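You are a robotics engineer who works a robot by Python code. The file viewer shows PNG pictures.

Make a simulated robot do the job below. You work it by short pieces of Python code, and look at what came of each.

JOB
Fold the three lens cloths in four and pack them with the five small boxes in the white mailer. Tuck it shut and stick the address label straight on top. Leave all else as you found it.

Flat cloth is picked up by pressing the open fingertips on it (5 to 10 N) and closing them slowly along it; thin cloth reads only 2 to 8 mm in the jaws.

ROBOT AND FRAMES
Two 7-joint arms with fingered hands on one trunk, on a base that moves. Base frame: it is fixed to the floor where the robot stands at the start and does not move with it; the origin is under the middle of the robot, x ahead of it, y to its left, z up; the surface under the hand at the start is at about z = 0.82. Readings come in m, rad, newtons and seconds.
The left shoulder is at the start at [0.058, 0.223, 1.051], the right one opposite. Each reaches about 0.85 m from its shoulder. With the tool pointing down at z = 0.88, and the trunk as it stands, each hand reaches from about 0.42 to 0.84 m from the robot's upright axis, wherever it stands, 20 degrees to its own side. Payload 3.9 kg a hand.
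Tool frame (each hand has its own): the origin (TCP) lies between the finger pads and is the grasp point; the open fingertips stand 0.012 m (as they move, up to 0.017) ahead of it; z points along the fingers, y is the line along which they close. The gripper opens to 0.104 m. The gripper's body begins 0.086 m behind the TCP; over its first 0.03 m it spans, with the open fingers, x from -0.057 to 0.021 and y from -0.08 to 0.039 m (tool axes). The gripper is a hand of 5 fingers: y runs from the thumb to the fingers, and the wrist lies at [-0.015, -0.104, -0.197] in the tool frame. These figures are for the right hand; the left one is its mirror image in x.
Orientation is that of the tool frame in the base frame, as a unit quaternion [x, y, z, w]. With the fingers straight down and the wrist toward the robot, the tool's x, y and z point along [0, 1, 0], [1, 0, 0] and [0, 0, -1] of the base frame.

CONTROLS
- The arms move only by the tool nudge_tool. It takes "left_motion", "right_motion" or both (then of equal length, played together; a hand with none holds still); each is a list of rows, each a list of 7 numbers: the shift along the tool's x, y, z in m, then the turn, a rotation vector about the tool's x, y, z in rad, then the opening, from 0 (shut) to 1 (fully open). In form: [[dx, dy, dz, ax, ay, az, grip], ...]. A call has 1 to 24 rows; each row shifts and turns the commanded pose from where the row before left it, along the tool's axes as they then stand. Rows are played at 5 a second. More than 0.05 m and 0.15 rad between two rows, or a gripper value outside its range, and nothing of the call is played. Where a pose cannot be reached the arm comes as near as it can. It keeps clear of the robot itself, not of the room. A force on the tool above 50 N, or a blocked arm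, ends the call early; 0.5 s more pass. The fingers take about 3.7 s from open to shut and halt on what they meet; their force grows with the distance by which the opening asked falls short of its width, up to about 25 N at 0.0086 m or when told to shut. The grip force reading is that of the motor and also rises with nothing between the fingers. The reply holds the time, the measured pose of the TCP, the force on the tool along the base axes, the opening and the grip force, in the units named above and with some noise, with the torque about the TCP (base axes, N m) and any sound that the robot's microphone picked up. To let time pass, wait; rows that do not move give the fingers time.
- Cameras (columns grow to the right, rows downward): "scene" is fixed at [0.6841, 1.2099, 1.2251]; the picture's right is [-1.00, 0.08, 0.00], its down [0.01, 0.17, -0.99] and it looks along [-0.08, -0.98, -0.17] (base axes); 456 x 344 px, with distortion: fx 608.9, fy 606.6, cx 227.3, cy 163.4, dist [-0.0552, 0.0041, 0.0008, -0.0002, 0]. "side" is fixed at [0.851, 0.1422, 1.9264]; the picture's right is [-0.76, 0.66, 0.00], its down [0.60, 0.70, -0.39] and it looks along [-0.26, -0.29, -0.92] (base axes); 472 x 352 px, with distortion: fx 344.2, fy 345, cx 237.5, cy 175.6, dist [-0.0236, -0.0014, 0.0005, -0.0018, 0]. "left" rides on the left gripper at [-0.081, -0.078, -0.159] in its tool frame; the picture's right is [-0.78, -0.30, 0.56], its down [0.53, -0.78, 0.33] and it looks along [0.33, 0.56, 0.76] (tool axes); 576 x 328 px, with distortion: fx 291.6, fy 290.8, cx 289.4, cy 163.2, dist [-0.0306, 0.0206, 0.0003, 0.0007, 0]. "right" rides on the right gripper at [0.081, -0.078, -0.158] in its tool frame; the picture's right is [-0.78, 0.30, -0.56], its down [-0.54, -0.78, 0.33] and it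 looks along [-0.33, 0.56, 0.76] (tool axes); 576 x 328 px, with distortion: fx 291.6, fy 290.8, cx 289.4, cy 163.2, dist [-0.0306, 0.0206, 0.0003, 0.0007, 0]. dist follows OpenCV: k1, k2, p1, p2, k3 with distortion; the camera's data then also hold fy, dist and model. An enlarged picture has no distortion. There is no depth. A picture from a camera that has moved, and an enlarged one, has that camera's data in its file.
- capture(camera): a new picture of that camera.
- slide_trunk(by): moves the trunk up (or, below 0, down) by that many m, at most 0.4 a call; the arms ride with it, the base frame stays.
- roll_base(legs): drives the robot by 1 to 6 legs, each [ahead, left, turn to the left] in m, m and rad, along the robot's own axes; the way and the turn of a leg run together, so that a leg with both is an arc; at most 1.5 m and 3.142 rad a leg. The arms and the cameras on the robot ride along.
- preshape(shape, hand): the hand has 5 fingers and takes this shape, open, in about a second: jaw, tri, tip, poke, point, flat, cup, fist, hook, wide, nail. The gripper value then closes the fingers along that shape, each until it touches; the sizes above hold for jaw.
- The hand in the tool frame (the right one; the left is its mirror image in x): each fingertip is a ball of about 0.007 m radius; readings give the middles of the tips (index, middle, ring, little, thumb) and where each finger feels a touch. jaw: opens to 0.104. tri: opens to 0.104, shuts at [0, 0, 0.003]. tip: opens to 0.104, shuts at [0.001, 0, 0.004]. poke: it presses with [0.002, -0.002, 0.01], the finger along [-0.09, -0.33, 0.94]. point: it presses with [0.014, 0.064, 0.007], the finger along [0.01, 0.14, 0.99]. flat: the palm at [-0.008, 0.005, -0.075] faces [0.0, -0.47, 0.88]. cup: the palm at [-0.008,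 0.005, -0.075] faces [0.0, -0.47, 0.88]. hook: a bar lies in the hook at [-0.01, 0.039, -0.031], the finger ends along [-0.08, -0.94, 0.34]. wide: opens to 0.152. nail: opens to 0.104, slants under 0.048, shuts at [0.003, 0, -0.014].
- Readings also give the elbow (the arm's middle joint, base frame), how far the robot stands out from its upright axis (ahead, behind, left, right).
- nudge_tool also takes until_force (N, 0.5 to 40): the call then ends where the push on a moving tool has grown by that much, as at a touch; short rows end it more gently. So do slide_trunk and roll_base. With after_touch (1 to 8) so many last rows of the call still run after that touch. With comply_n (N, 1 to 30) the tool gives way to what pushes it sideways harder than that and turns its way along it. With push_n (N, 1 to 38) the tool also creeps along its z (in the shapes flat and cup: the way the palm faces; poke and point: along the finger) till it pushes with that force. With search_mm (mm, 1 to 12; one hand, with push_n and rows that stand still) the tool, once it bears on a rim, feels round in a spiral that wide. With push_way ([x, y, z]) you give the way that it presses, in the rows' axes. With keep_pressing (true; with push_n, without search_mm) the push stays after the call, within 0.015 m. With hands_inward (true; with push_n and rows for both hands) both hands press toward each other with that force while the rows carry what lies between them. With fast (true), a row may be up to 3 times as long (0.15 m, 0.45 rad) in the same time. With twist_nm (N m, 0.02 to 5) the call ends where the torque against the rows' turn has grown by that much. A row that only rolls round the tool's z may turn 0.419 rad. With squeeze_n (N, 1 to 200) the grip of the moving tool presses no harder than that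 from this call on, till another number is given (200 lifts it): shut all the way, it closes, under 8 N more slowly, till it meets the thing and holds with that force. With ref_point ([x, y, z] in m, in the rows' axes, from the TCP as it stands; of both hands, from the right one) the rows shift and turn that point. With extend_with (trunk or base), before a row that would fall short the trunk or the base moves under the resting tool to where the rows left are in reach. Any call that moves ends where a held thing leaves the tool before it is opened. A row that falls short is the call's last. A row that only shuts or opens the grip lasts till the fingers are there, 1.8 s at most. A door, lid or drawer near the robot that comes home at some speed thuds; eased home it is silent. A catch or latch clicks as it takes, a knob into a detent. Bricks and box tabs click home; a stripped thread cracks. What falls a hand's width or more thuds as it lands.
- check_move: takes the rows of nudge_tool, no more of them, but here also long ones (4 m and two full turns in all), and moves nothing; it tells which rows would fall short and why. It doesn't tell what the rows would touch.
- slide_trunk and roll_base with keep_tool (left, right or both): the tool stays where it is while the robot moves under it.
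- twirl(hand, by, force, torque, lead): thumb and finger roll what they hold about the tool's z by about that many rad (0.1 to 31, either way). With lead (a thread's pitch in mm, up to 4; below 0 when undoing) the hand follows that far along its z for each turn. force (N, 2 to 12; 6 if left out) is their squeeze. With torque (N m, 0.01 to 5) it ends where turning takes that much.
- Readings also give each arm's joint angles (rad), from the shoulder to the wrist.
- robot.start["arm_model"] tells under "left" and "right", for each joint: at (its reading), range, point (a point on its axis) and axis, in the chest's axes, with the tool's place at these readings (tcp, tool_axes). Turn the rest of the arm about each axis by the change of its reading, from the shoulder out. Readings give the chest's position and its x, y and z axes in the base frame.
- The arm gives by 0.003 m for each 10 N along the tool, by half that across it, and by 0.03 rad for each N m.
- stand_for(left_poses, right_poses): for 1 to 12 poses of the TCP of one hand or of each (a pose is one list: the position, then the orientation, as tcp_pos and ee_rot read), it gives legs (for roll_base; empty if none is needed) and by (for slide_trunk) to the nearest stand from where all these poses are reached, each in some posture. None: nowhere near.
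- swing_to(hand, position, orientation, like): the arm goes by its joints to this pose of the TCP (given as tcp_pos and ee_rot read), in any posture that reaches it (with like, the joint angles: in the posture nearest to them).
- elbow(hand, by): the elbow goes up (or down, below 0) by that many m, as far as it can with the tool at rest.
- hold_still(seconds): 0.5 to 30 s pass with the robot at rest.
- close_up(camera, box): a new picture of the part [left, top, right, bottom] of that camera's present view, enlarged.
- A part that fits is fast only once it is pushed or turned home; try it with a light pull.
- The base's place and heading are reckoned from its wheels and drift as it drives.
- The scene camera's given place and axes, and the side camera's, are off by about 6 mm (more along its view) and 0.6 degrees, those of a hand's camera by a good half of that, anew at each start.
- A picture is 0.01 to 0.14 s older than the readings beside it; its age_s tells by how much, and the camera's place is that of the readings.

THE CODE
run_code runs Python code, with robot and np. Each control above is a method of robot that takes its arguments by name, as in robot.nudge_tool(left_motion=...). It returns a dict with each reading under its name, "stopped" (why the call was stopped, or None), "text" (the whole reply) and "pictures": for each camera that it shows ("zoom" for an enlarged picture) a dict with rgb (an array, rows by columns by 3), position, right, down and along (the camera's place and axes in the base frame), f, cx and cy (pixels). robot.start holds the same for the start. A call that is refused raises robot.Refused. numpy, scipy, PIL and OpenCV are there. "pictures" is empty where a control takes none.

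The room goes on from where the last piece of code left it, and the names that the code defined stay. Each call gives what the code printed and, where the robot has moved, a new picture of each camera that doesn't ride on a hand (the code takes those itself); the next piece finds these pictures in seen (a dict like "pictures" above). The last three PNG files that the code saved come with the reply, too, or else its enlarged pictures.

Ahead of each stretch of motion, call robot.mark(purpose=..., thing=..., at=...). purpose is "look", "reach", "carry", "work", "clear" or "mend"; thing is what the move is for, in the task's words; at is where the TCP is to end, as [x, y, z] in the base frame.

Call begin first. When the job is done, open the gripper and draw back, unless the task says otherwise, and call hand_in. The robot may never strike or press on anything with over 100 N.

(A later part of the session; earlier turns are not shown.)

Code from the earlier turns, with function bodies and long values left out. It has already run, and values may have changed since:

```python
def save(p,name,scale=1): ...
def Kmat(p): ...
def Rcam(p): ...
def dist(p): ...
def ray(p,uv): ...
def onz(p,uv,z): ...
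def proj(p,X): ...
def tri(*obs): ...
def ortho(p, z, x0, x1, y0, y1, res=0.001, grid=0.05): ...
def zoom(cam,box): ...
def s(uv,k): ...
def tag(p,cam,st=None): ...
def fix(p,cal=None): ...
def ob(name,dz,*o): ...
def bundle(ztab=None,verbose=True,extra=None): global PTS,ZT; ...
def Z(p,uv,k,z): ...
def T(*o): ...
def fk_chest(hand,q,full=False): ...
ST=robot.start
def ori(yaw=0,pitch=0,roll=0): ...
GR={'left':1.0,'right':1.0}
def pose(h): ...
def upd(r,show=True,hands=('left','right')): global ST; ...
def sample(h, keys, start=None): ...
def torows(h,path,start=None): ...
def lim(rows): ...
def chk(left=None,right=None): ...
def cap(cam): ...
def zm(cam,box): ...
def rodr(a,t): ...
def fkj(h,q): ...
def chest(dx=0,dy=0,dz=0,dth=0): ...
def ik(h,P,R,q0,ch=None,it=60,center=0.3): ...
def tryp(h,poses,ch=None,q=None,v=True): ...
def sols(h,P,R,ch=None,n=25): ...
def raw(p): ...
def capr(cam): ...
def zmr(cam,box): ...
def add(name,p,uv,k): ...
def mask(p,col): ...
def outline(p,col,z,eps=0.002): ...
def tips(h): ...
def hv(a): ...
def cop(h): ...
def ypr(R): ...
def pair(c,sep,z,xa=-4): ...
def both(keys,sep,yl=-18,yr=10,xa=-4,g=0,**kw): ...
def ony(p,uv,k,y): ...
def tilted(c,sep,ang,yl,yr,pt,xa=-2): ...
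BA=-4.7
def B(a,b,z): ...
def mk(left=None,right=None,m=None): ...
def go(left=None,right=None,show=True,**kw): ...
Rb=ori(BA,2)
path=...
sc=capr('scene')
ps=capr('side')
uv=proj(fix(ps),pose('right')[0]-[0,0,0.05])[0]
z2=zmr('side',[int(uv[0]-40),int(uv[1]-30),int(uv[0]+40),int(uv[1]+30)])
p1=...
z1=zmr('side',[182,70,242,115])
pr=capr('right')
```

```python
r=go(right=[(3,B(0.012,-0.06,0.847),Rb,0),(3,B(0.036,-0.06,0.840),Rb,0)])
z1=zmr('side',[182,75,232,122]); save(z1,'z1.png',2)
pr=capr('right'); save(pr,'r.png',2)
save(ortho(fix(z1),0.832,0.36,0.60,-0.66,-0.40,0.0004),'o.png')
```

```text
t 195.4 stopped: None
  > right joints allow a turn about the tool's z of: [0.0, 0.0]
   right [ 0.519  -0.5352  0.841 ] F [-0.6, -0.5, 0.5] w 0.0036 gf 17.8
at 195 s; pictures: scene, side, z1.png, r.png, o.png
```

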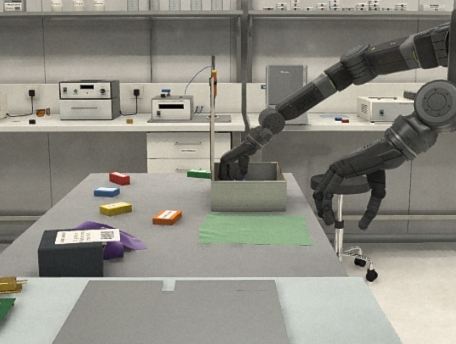

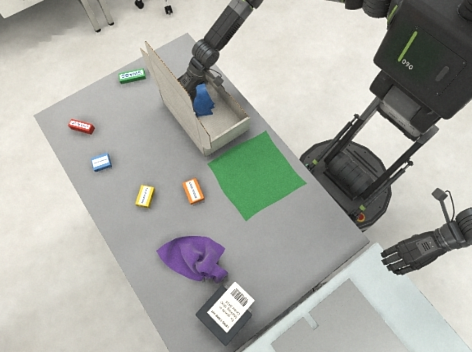

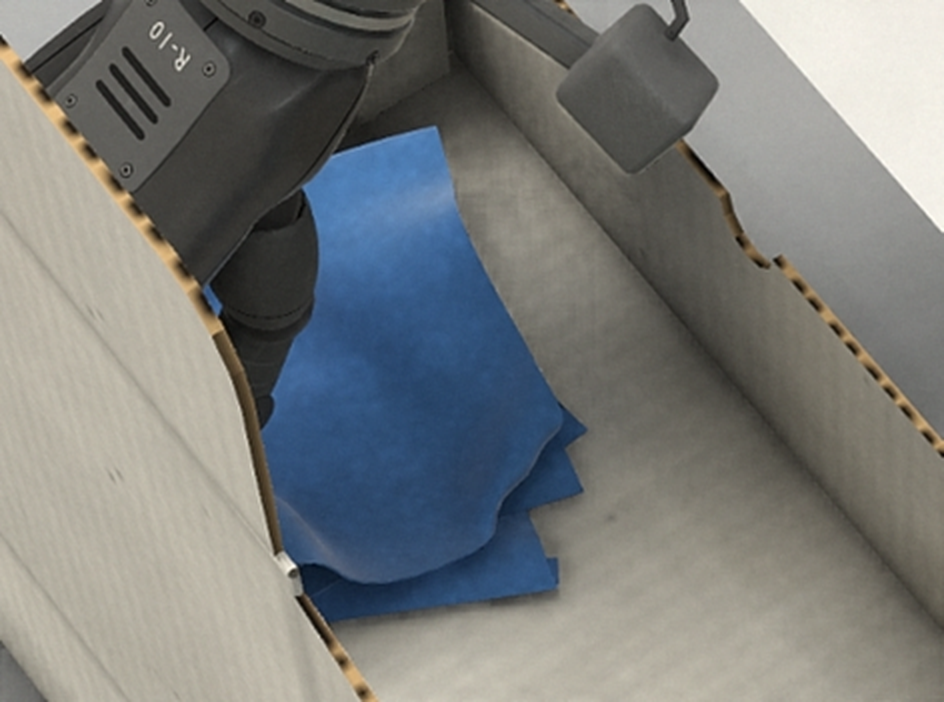

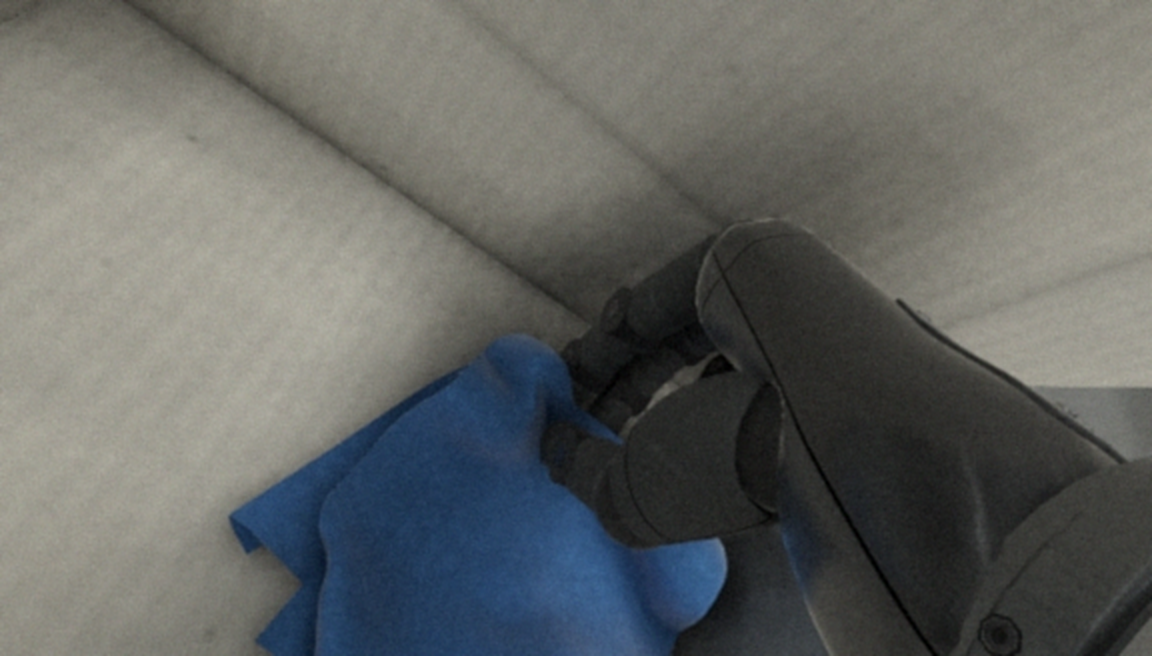

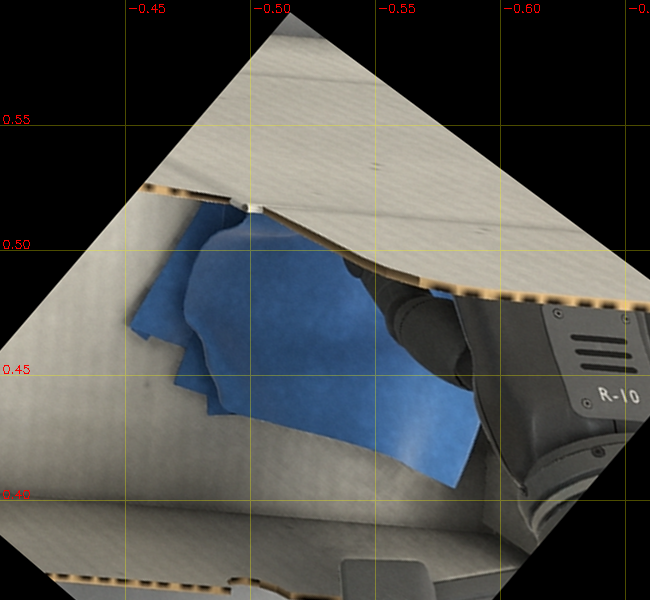

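```python
robot.mark(purpose='clear',thing='blue lens cloth',at=B(-0.03,-0.04,0.98).round(3).tolist())
r=go(right=[(3,B(0.036,-0.06,0.841),Rb,0.16),(3,B(0.040,-0.06,0.862),Rb,0.2),(2,B(0.025,-0.06,0.90),Rb,0.2),(3,B(-0.02,-0.05,0.975),Rb,0.3)])
print(ST['right_joint angles'])
z1=zmr('side',[182,75,232,122]); save(z1,'z1.png',2)
pr=capr('right'); save(pr,'r.png',2)
save(ortho(fix(pr),0.83,0.38,0.62,-0.64,-0.40,0.0004),'o.png')
```

```text
t 198.0 stopped: None
  > right joints allow a turn about the tool's z of: [3.142, -1.92]
   right [ 0.4634 -0.5215  0.9754] F [0.0, -0.6, 0.1] w 0.0287 gf 0.1
[1.573, 1.482, -1.824, 1.621, 1.323, -0.663, 0.361]
at 198 s; pictures: scene, side, z1.png, r.png, o.png
```

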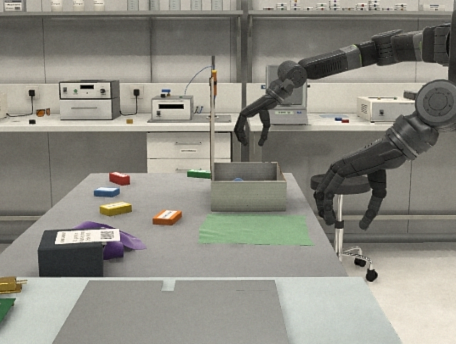

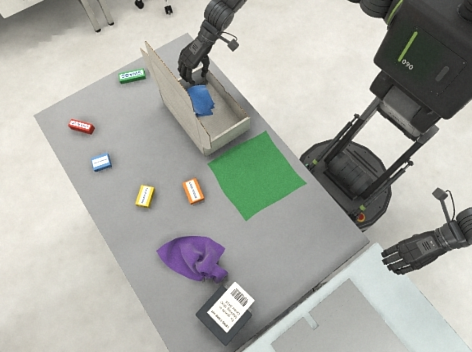

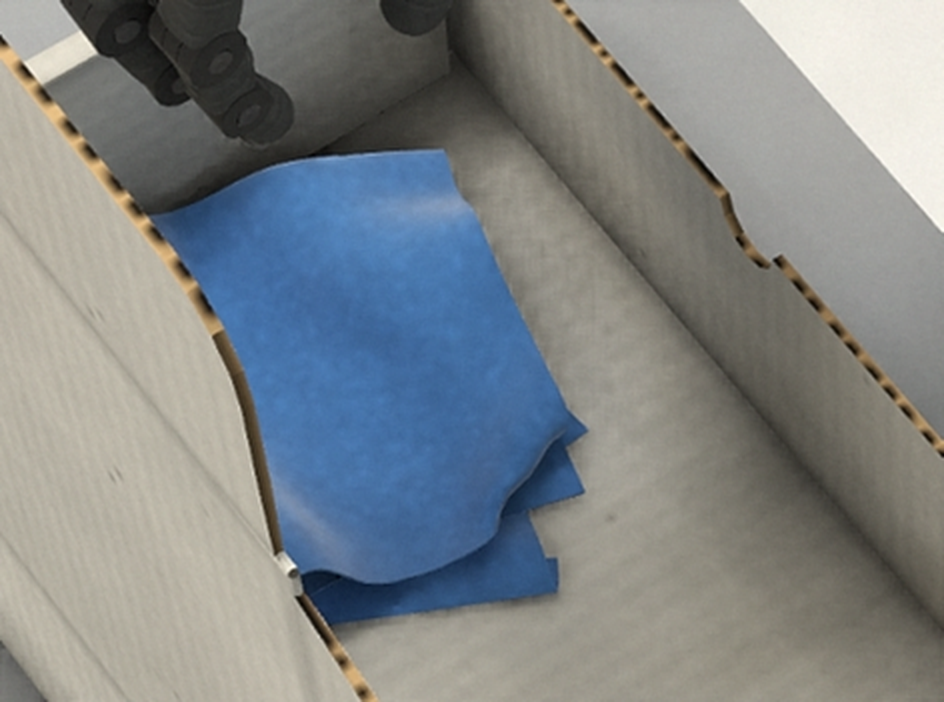

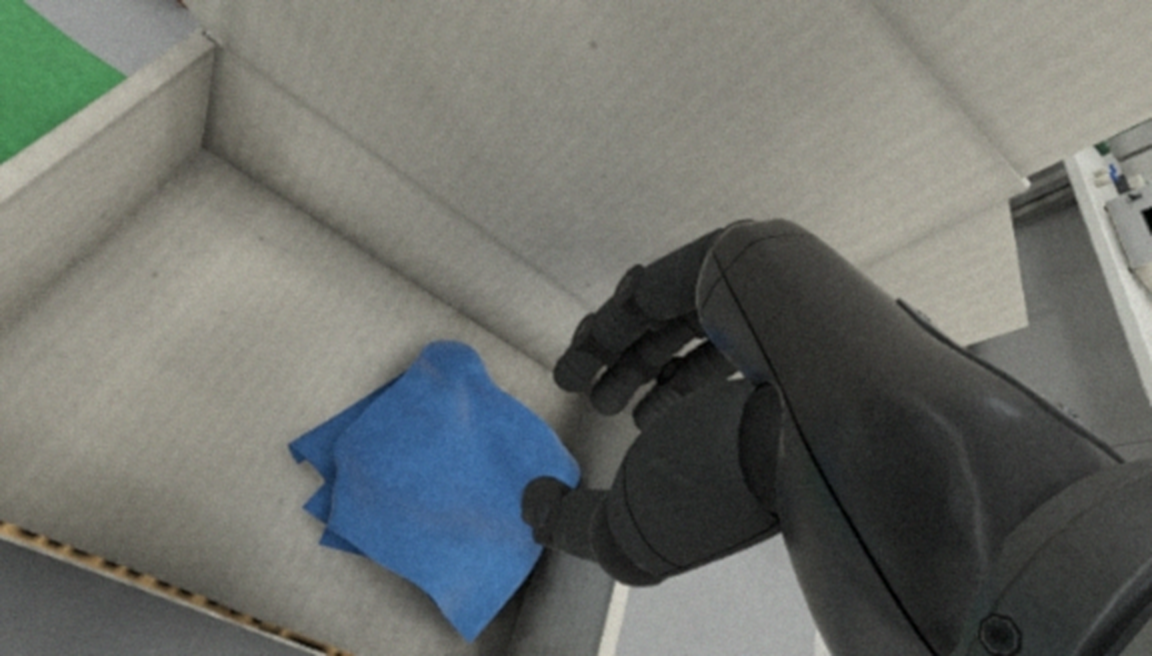

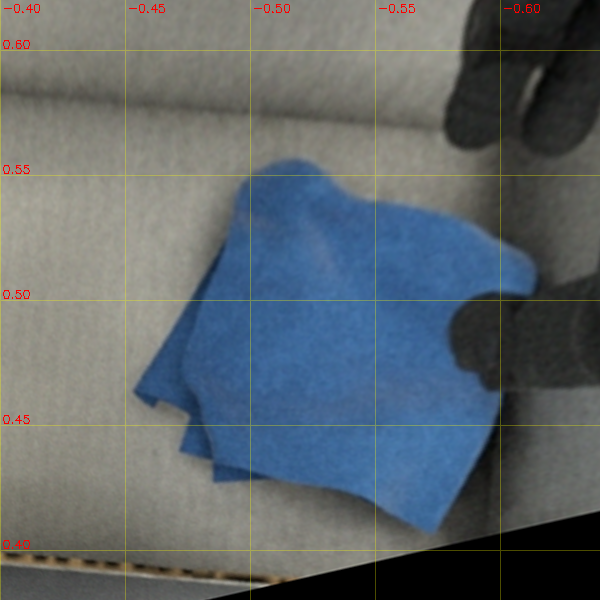

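```python
zs=zmr('side',[195,120,320,228]); 
save(ortho(fix(zs),0.822,0.32,0.70,-0.38,0.04,0.0005),'o.png')
print(outline(zs,'green',0.822))
print(pose('left')[0], ypr(pose('left')[1]), ST['left_joint angles'])
```

```text
[[ 0.361  -0.2746]
 [ 0.4135 -0.2822]
 [ 0.4978 -0.3029]
 [ 0.6099 -0.3105]
 [ 0.616  -0.2599]
 [ 0.6349 -0.1817]
 [ 0.636  -0.1206]
 [ 0.6424 -0.066 ]
 [ 0.5775 -0.062 ]
 [ 0.5019 -0.0459]
 [ 0.4405 -0.0387]
 [ 0.3948 -0.0293]
 [ 0.3931 -0.0982]
 [ 0.383  -0.1527]
 [ 0.376  -0.2167]]
[0.4177 0.2984 0.9703] [-19.83   8.27  -0.2 ] [0.171, 1.222, -0.332, 2.155, 0.922, -0.892, 0.407]
at 198 s; pictures: o.png
```

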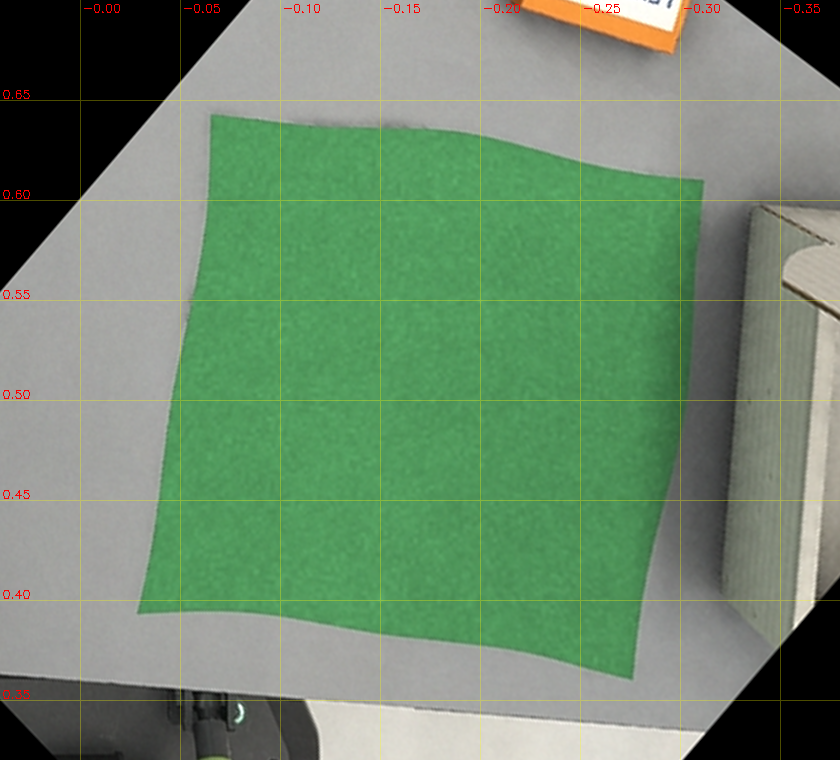

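```python
PL=np.array([0.5160,-0.080,0.8365]); PR=np.array([0.4915,-0.268,0.8365])
yl,yr=-22,7
up=lambda z: np.array([0,0,z])
L=[(9,PL+[-0.01,0.02,0.085],ori(yl,2),0.43),(5,PL+up(0.012),ori(yl,0.4),0.43)]
Rr=[(9,PR+[-0.012,0.012,0.11],ori(yr,2),0.43),(5,PR+[0,0.002,0.012],ori(yr,0.4),0.43)]
c=chk(L,Rr)
print(tryp('right',[(p,R) for n,p,R,g in Rr]));print(tryp('left',[(p,R) for n,p,R,g in L]))
```

```text
rows left 14 max step 0.063 turn 0.013
  rows right 14 max step 0.048 turn 0.023
every row is in reach
left fingertips at the last pose, as now bent (base frame): [[0.538, -0.094, 0.843], [0.545, -0.078, 0.843], [0.552, -0.062, 0.848], [0.559, -0.049, 0.86], [0.493, -0.069, 0.844]]
right fingertips at the last pose, as now bent (base frame): [[0.514, -0.257, 0.845], [0.516, -0.274, 0.845], [0.519, -0.291, 0.849], [0.523, -0.305, 0.861], [0.47, -0.268, 0.845]]
right [ 0.48  -0.256  0.946] err 0.000 marg 0.54 [ 1.32  1.09 -1.62  1.97  0.76 -0.93  1.04] elbow [ 0.17 -0.5   1.21]
right [ 0.492 -0.266  0.848] err 0.000 marg 0.77 [ 1.04  0.99 -1.52  1.75  0.62 -0.79  1.01] elbow [ 0.18 -0.49  1.15]
(np.float64(0.0), np.float64(0.54))
left [ 0.506 -0.06   0.922] err 0.000 marg 0.56 [ 0.88  0.15 -1.08  1.55  0.4  -1.32  0.73] elbow [0.27 0.26 1.05]
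left [ 0.516 -0.08   0.848] err 0.000 marg 0.49 [ 0.88  0.09 -1.22  1.31  0.39 -1.12  0.79] elbow [0.27 0.23 1.05]
(np.float64(0.0), np.float64(0.49))
at 198 s; pictures: scene, side
```

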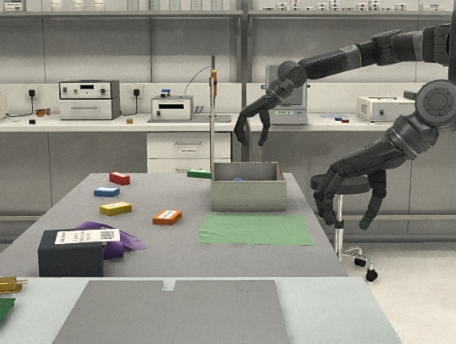

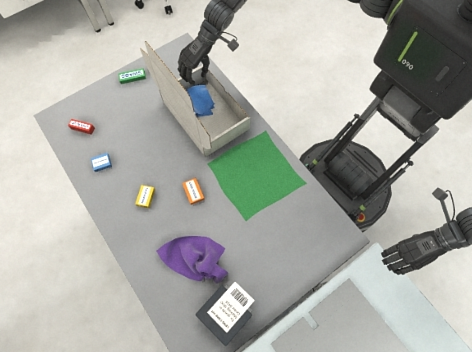

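```python
robot.mark(purpose='reach',thing='green lens cloth',at=((PL+PR)/2).round(3).tolist())
r=go(left=L,right=Rr)
pl=capr('left');pr=capr('right')
save(np.vstack([pl['rgb'],pr['rgb']]),'h.png',1.6)
a=ortho(fix(pl),0.822,0.40,0.68,-0.35,0.0,0.0005);b=ortho(fix(pr),0.822,0.40,0.68,-0.35,0.0,0.0005)
save(np.hstack([a,b]),'o.png')
print(ST['left_joint angles'],ST['right_joint angles']); print(tips('left'),tips('right'))
```

```text
t 203.1 stopped: None
  > left joints allow a turn about the tool's z of: [1.571, -0.873]
  > right joints allow a turn about the tool's z of: [2.618, -0.349]
   left [ 0.5178 -0.079   0.848 ] F [-0.1, -0.1, -0.2] w 0.0435 gf 0.1
   right [ 0.4922 -0.2659  0.8493] F [0.0, -0.1, 0.1] w 0.0428 gf 0.0
   off target left [ 0.0018  0.001  -0.0005] 0.005
[0.73, 0.019, -0.979, 1.316, 0.243, -1.176, 0.604] [1.302, 0.976, -1.874, 1.754, 0.599, -0.702, 1.215]
[[ 0.5423 -0.0961  0.8443]
 [ 0.55   -0.0803  0.8437]
 [ 0.5564 -0.064   0.8483]
 [ 0.5623 -0.0507  0.8607]
 [ 0.4905 -0.0666  0.8449]] [[ 0.5201 -0.2569  0.846 ]
 [ 0.522  -0.273   0.8458]
 [ 0.5252 -0.2903  0.8501]
 [ 0.529  -0.3052  0.8606]
 [ 0.4626 -0.2697  0.8463]]
at 203 s; pictures: scene, side, h.png, o.png
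```

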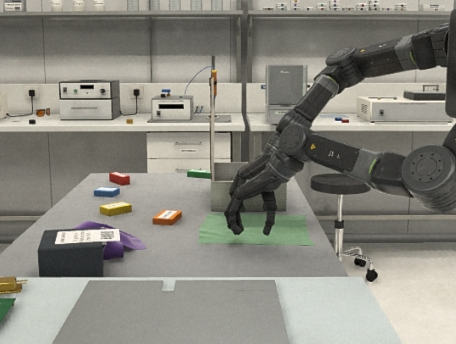

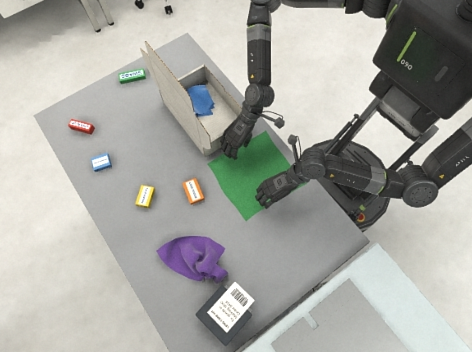

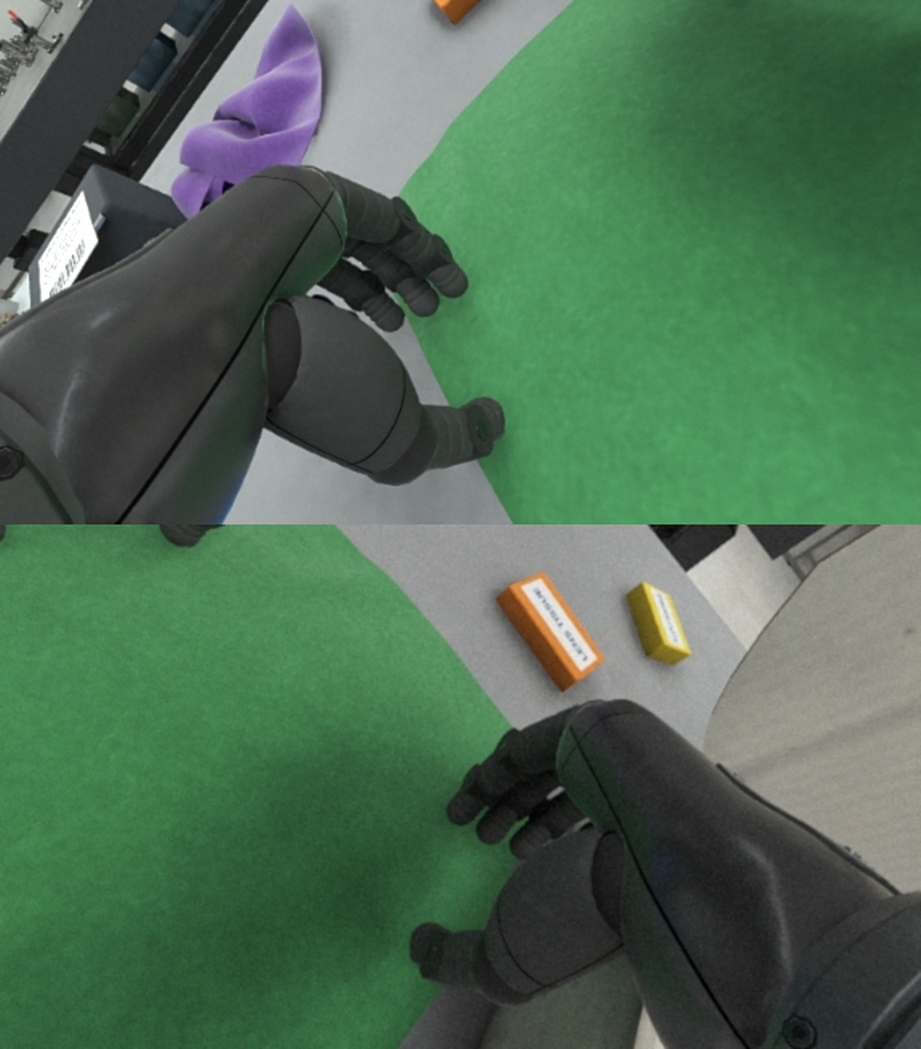

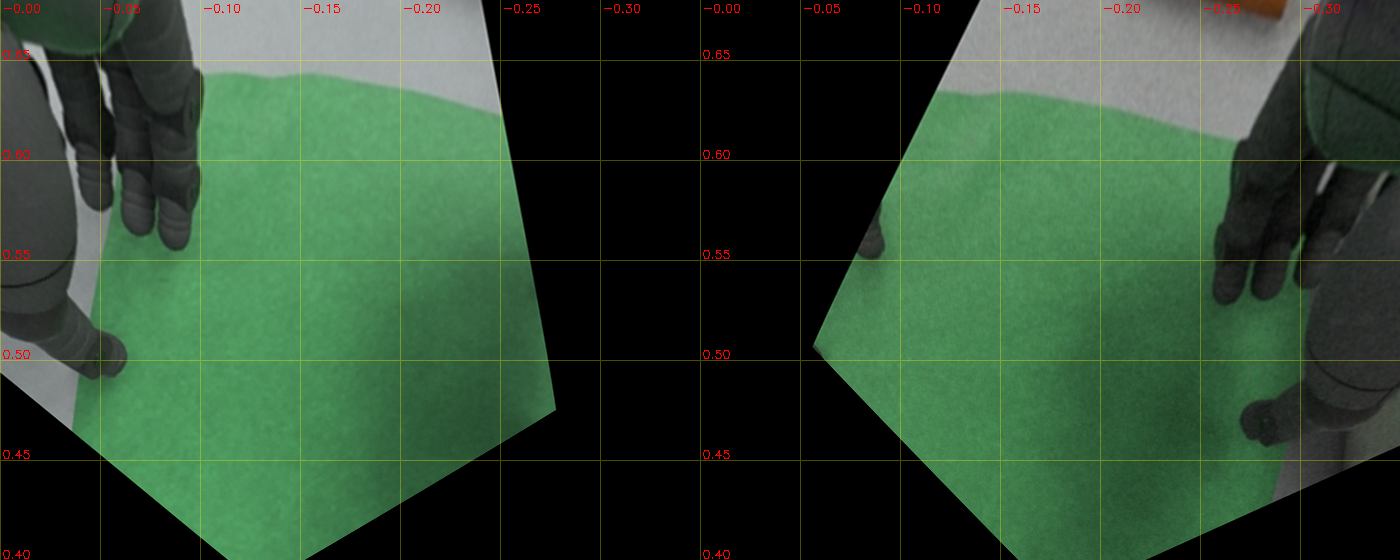

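```python
r=go(left=[(2,PL,ori(yl,0.4),0.43)],right=[(2,PR,ori(yr,0.4),0.43)])
r=go(left=[(5,None,None,0.43)],right=[(5,None,None,0.43)],push_n=8)
for h in ('left','right'): print(h,cop(h),ypr(pose(h)[1]))
```

```text
t 203.9 stopped: None
  > left joints allow a turn about the tool's z of: [1.396, -0.698]
  > right joints allow a turn about the tool's z of: [2.618, -0.349]
   left [ 0.5155 -0.0797  0.8362] F [-0.4, 0.2, 0.2] w 0.0435 gf 0.0
   right [ 0.4921 -0.2677  0.8355] F [0.0, -0.1, 0.3] w 0.0428 gf 0.0
t 205.5 stopped: None
  > left_touch: [-, -, -, -, [-0.0033, -0.0334, 0.0131]]
  > left joints allow a turn about the tool's z of: [1.396, -0.698]
  > right joints allow a turn about the tool's z of: [2.793, -0.349]
   left [ 0.5161 -0.0804  0.8334] F [-0.1, 1.1, 7.9] w 0.0449 gf 0.0
   right [ 0.492  -0.2678  0.8323] F [-0.5, -0.9, 7.2] w 0.0447 gf 0.0
   off target left [ 0.0006 -0.0007 -0.0028] 0.01
   off target right [-0.0001 -0.0001 -0.0032] 0.0
left [0.0034 0.0124 0.0121] [-22.43   0.51  -0.06]
right [ 0.0026 -0.0199  0.0119] [7.22 0.41 0.06]
at 205 s; pictures: scene, side
```

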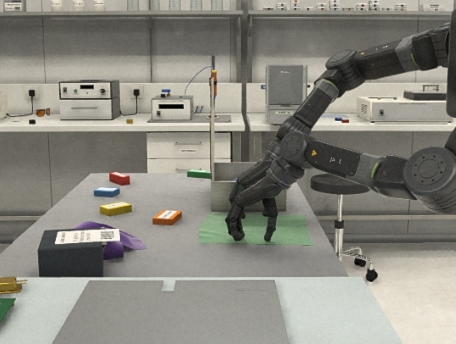

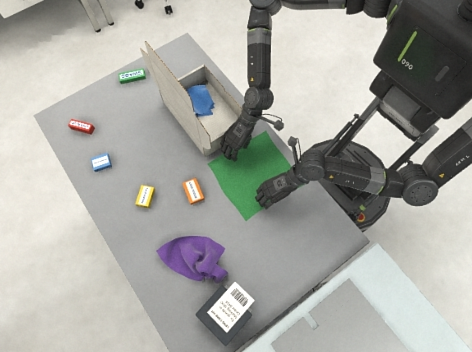

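```python
robot.mark(purpose='work',thing='green lens cloth',at=((PL+PR)/2).round(3).tolist())
r=go(left=[(10,None,ori(yl,3.3),0.0),(2,None,None,0)],right=[(10,None,ori(yr,3.7),0.0),(2,None,None,0)],push_n=8,squeeze_n=14)
pl=capr('left');pr=capr('right')
save(np.vstack([pl['rgb'],pr['rgb']]),'h.png',1.6)
zs=zmr('side',[195,120,320,228]); save(ortho(fix(zs),0.822,0.32,0.70,-0.38,0.04,0.0005),'o.png')
```

```text
t 206.8 stopped: stopped in row 4 (left hand): the held thing left the tool; the commanded pose is now the measured one
  > left joints allow a turn about the tool's z of: [1.396, -0.698]
  > right joints allow a turn about the tool's z of: [2.793, -0.524]
  > stopped in row 4 (left hand): the held thing left the tool; the commanded pose is now the measured one
   left [ 0.5174 -0.082   0.8322] F [0.2, -0.9, 0.6] w 0.022 gf 13.0
   right [ 0.4931 -0.2673  0.8304] F [0.3, 0.5, 0.9] w 0.0202 gf 13.4
   off target left [ 0.0013 -0.0016 -0.0012] 0.034
   off target right [ 0.0011  0.0005 -0.0019] 0.046
at 207 s; pictures: scene, side, h.png, o.png
```

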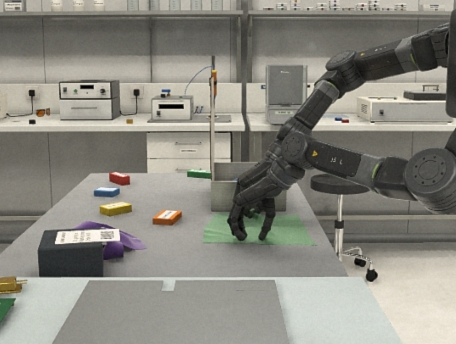

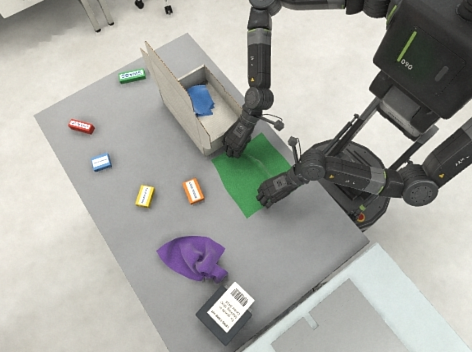

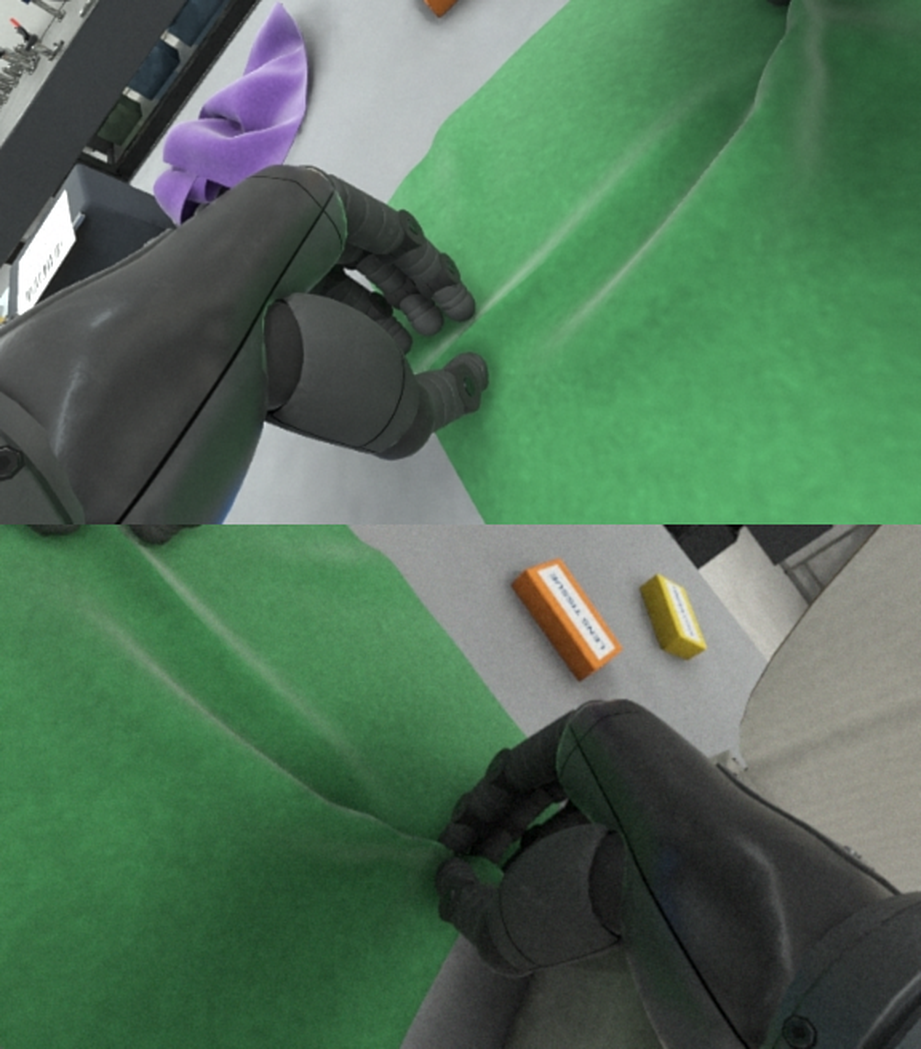

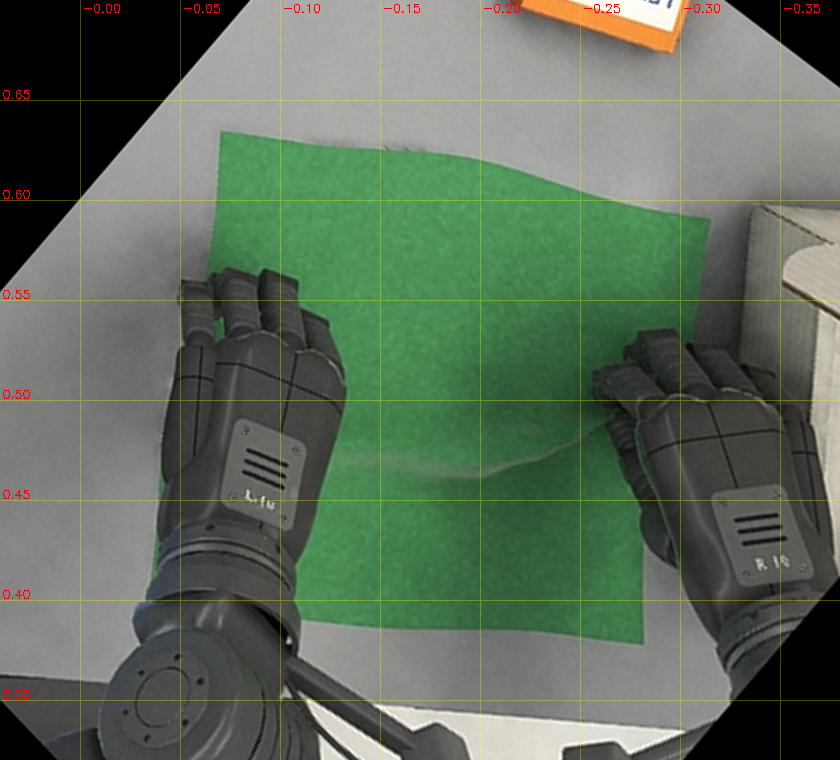

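```python
c=robot.capture(camera='left'); print(c['text']); print(r['text'])
z1=zmr('left',[220,150,360,290]); z2=zmr('right',[220,150,360,290]); save(np.hstack([z1['rgb'],z2['rgb']]),'z1.png',2)
```

```text
taken
time: 206.8
left_tcp_pos: [0.5174, -0.082, 0.8322]
left_ee_rot: [0.83, 0.557, 0.007, 0.01]
left_ft_force: [0.2, -0.9, 0.6]
left_moment: [0.02, -0.05, 0.02]
left_grip_width: 0.022
left_grasp_force: 13.0
left_shape: jaw
left_fingertips: [[-0.006, 0.0153, 0.0029], [0.0114, 0.018, 0.0035], [0.0276, 0.0158, -0.0007], [0.0427, 0.0178, -0.0116], [-0.0008, -0.0092, 0.0014]]
left_joint angles: [0.707, 0.016, -0.988, 1.286, 0.218, -1.117, 0.606]
left_elbow: [0.231, 0.211, 1.009]
right_tcp_pos: [0.4931, -0.2673, 0.8304]
right_ee_rot: [0.661, 0.751, 0.008, 0.005]
right_ft_force: [0.3, 0.5, 0.9]
right_moment: [0.01, 0.0, 0.01]
right_grip_width: 0.0202
right_grasp_force: 13.4
right_shape: jaw
right_fingertips: [[0.0058, 0.0113, 0.0014], [-0.0114, 0.0152, 0.0022], [-0.0273, 0.0133, -0.0003], [-0.043, 0.0162, -0.0122], [0.0021, -0.0033, -0.0016]]
right_joint angles: [1.246, 0.958, -1.859, 1.714, 0.538, -0.668, 1.234]
right_elbow: [0.202, -0.48, 1.181]
left joints allow a turn about the tool's z of: [1.396, -0.698]
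right joints allow a turn about the tool's z of: [2.793, -0.524]
trunk travel left (down, up): [-0.365, 0.026]
robot x, y, heading: [-0.0004, 0.0003, -0.001]
stands out: [0.58, 0.32, 0.29, 0.56]
chest position: [-0.0273, -0.0023, 1.2512]
chest axes: [[1.0, 0.0, -0.0047], [0.0, 1.0, 0.0018], [0.0047, -0.0018, 1.0]]
stopped in row 4 (left hand): the held thing left the tool; the commanded pose is now the measured one
at 208 s; pictures: none, as the robot has not moved
```

```python
z1=zmr('left',[220,150,360,290]); z2=zmr('right',[220,150,360,290]); save(np.hstack([z1['rgb'],z2['rgb']]),'zz.png',2)
pl=capr('left');pr=capr('right')
save(np.vstack([pl['rgb'],pr['rgb']]),'h.png',1.6)
print(GR)
```

```text
{'left': 0.0, 'right': 0.0}
at 208 s; pictures: h.png
```

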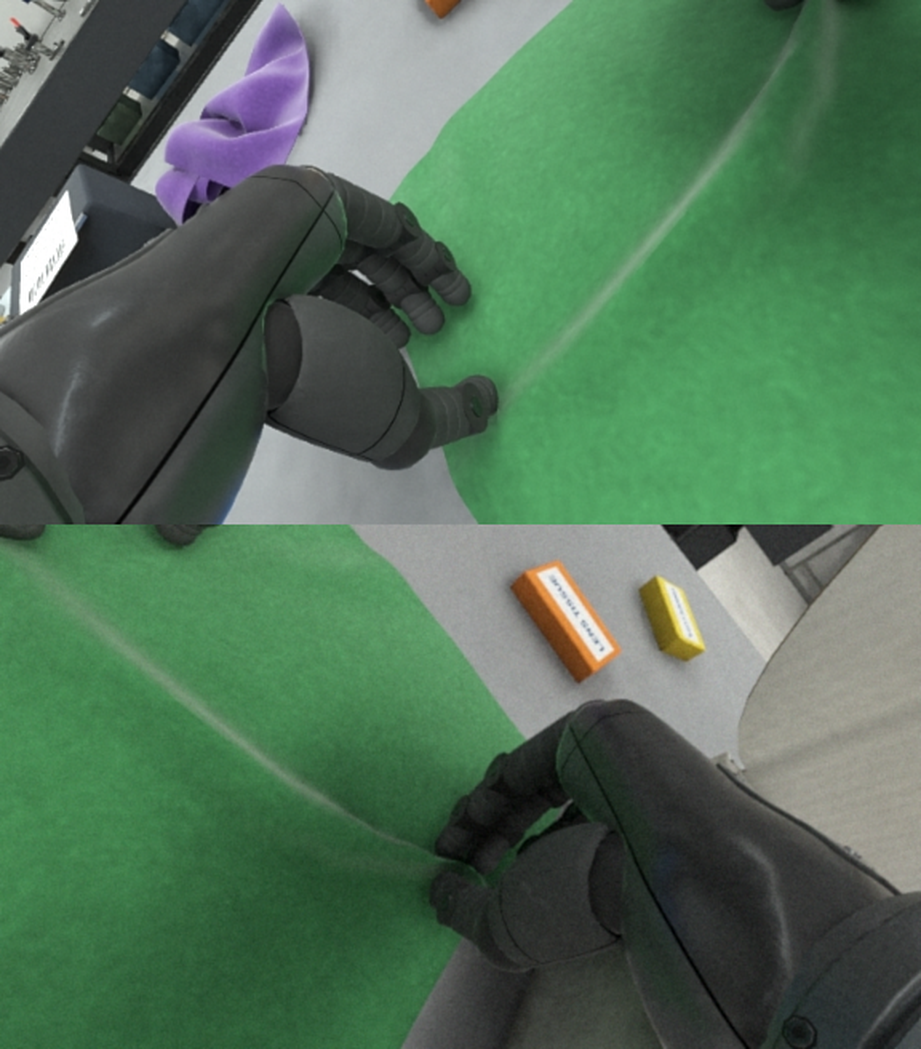

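```python
r=upd(robot.hold_still(seconds=0.5))
for h in ('left','right'): print(ST[h+'_fingertips'],ypr(pose(h)[1]),cop(h))
zs=zmr('side',[195,120,320,228]); save(ortho(fix(zs),0.822,0.32,0.70,-0.38,0.04,0.0005),'o.png'); print(outline(zs,'green',0.822))
```

```text
t 208.2 stopped: None
  > left_touch: [-, -, -, -, [-0.0041, -0.0253, 0.0126]]
   left [ 0.5175 -0.0819  0.8341] F [0.9, -1.0, 3.7] w 0.0255 gf 0.1
   right [ 0.4936 -0.267   0.8317] F [0.5, 0.4, 3.2] w 0.0116 gf 1.2
[[-0.0069, 0.0202, 0.0049], [0.0105, 0.0203, 0.0043], [0.0267, 0.0207, 0.0007], [0.0431, 0.0224, -0.0112], [-0.0005, -0.0216, 0.0031]] [-22.27   1.43  -0.13] [ 0.0034 -0.0078  0.0118]
[[0.0054, 0.0112, 0.0037], [-0.0113, 0.0122, 0.0027], [-0.0279, 0.0072, -0.0004], [-0.0421, 0.0082, -0.012], [-0.0005, -0.0099, 0.0018]] [7.29 1.07 0.18] [ 0.0022 -0.005   0.0119]
[[ 0.3766 -0.2794]
 [ 0.4473 -0.2811]
 [ 0.4853 -0.2629]
 [ 0.4928 -0.2661]
 [ 0.4938 -0.2734]
 [ 0.4986 -0.2695]
 [ 0.4992 -0.2587]
 [ 0.5138 -0.2568]
 [ 0.5191 -0.2709]
 [ 0.5274 -0.2748]
 [ 0.5275 -0.2797]
 [ 0.5227 -0.282 ]
 [ 0.5324 -0.2791]
 [ 0.5346 -0.297 ]
 [ 0.5266 -0.3031]
 [ 0.5275 -0.3055]
 [ 0.5916 -0.3123]
 [ 0.597  -0.2729]
 [ 0.6207 -0.1872]
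 [ 0.624  -0.1203]
 [ 0.6316 -0.0692]
 [ 0.56   -0.0612]
 [ 0.5667 -0.0755]
 [ 0.5625 -0.0863]
 [ 0.5644 -0.0951]
 [ 0.561  -0.1052]
 [ 0.545  -0.1105]
 [ 0.5392 -0.1232]
 [ 0.5144 -0.1318]
 [ 0.4834 -0.1294]
 [ 0.4535 -0.1191]
 [ 0.4308 -0.115 ]
 [ 0.4161 -0.107 ]
 [ 0.3997 -0.1069]
 [ 0.3906 -0.1101]
 [ 0.3847 -0.1509]
 [ 0.3836 -0.2299]]
at 208 s; pictures: scene, side, o.png
```

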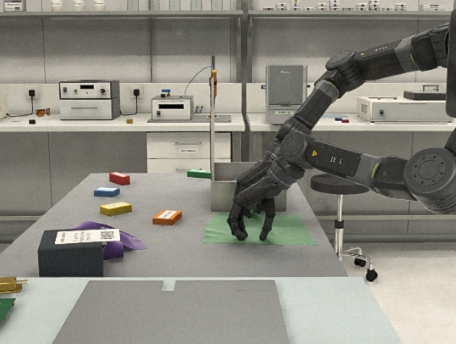

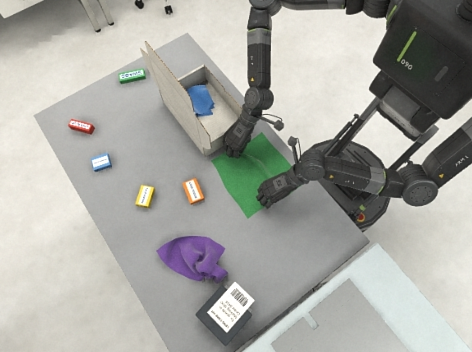

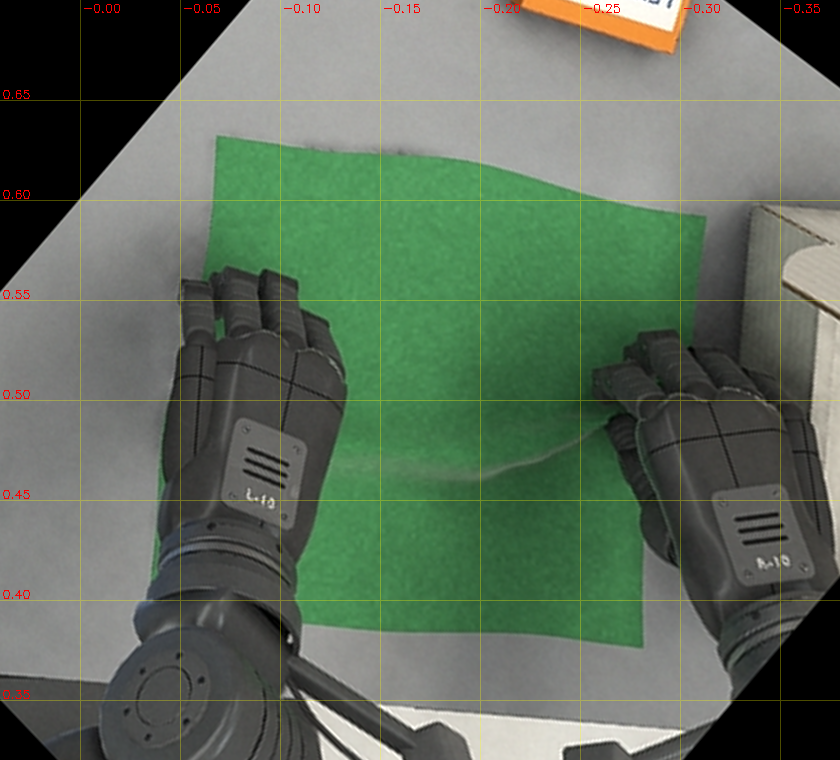

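```python
GR['left']=0.25;GR['right']=0.1
robot.mark(purpose='mend',thing='green lens cloth',at=[0.509,-0.079,0.833])
r=go(right=[(3,None,ori(yr,3.0),0.0),(2,None,None,0)],push_n=7,squeeze_n=14)
PL2=np.array([0.509,-0.0785,0.8365])
r=go(left=[(2,pose('left')[0]+[-0.002,0,0.014],ori(yl,1.2),0.3),(3,PL2+up(0.012),ori(yl,1.0),0.5),(2,PL2,ori(yl,1.0),0.5)])
r=go(left=[(5,None,None,0.5)],push_n=8)
print(cop('left'),ypr(pose('left')[1]))
pl=capr('left');pr=capr('right')
save(np.vstack([pl['rgb'],pr['rgb']]),'h.png',1.6)
```

```text
t 209.5 stopped: None
  > left_touch: [-, -, -, -, [-0.0032, -0.0259, 0.0116]]
  > right_touch: [[0.009, 0.0086, 0.0113], -, -, -, [0.0041, -0.0084, 0.0101]]
  > right joints allow a turn about the tool's z of: [2.618, -0.524]
   right [ 0.4934 -0.2665  0.831 ] F [0.0, 0.7, 6.7] w 0.0078 gf 14.0
t 211.3 stopped: None
  > right_touch: [[0.0084, 0.0083, 0.0106], -, -, -, [0.004, -0.0078, 0.0104]]
  > left joints allow a turn about the tool's z of: [1.571, -0.698]
   left [ 0.5085 -0.0781  0.8342] F [-0.3, -0.2, 0.4] w 0.0489 gf 0.0
   off target left [-0.0005  0.0004 -0.0023] 0.006
t 212.7 stopped: None
  > left_touch: [-, -, -, -, [-0.003, -0.0391, 0.0116]]
  > right_touch: [[0.0088, 0.0094, 0.0106], -, -, -, [0.0041, -0.008, 0.01]]
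  > left joints allow a turn about the tool's z of: [1.571, -0.698]
   left [ 0.5097 -0.0791  0.8335] F [0.1, 1.5, 7.1] w 0.0518 gf 0.0
[-0.0002 -0.0277  0.0115] [-22.02   1.08  -0.04]
at 213 s; pictures: scene, side, h.png
```

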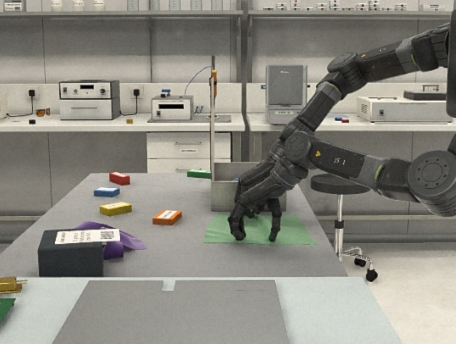

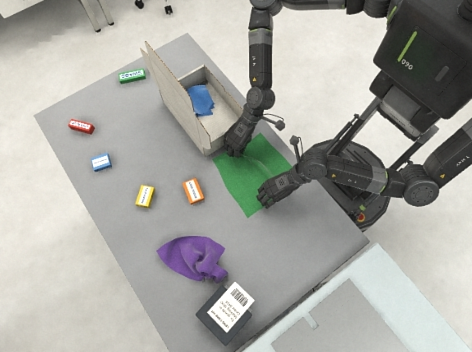

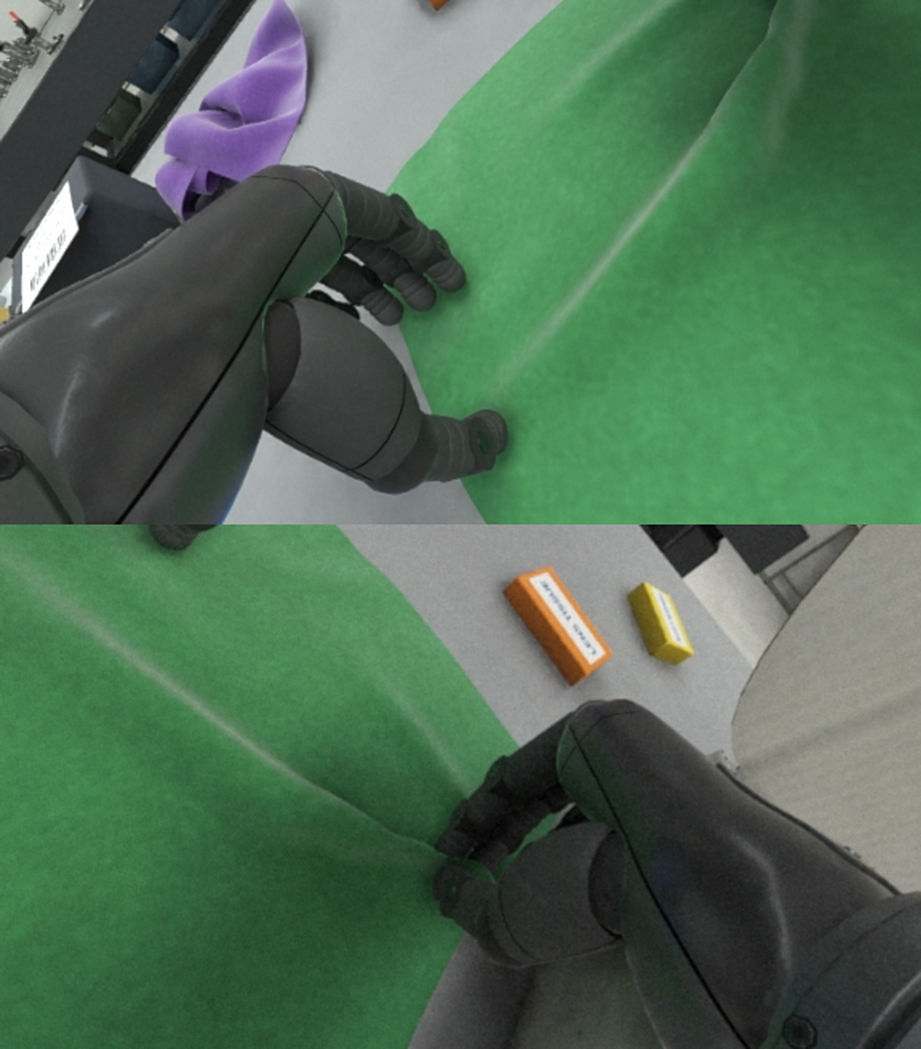

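```python
robot.mark(purpose='work',thing='green lens cloth',at=[0.509,-0.079,0.832])
r=go(left=[(4,None,ori(yl,1.2),0.3),(7,None,ori(yl,3.2),0.0),(2,None,None,0)],push_n=8)
print(cop('left'),ypr(pose('left')[1]),ST['left_fingertips'])
pl=capr('left');pr=capr('right')
save(np.vstack([pl['rgb'],pr['rgb']]),'h.png',1.6)
zs=zmr('side',[195,120,320,228]); save(ortho(fix(zs),0.822,0.32,0.70,-0.38,0.04,0.0005),'o.png')
```

```text
t 217.3 stopped: None
  > right_touch: [[0.0087, 0.009, 0.011], -, -, -, [0.0032, -0.0076, 0.0101]]
  > left joints allow a turn about the tool's z of: [1.571, -0.698]
   left [ 0.5099 -0.0803  0.8315] F [0.1, 0.0, 9.2] w 0.0123 gf 14.0
   off target left [ 0.0002 -0.0012 -0.002 ] 0.009
[-0.0075  0.0209  0.0134] [-22.26   3.59  -0.2 ] [[-0.0055, 0.0111, 0.0032], [0.0119, 0.011, 0.0021], [0.0272, 0.0105, -0.0007], [0.0426, 0.0116, -0.0124], [-0.0008, -0.0019, -0.0006]]
at 217 s; pictures: scene, side, h.png, o.png
```

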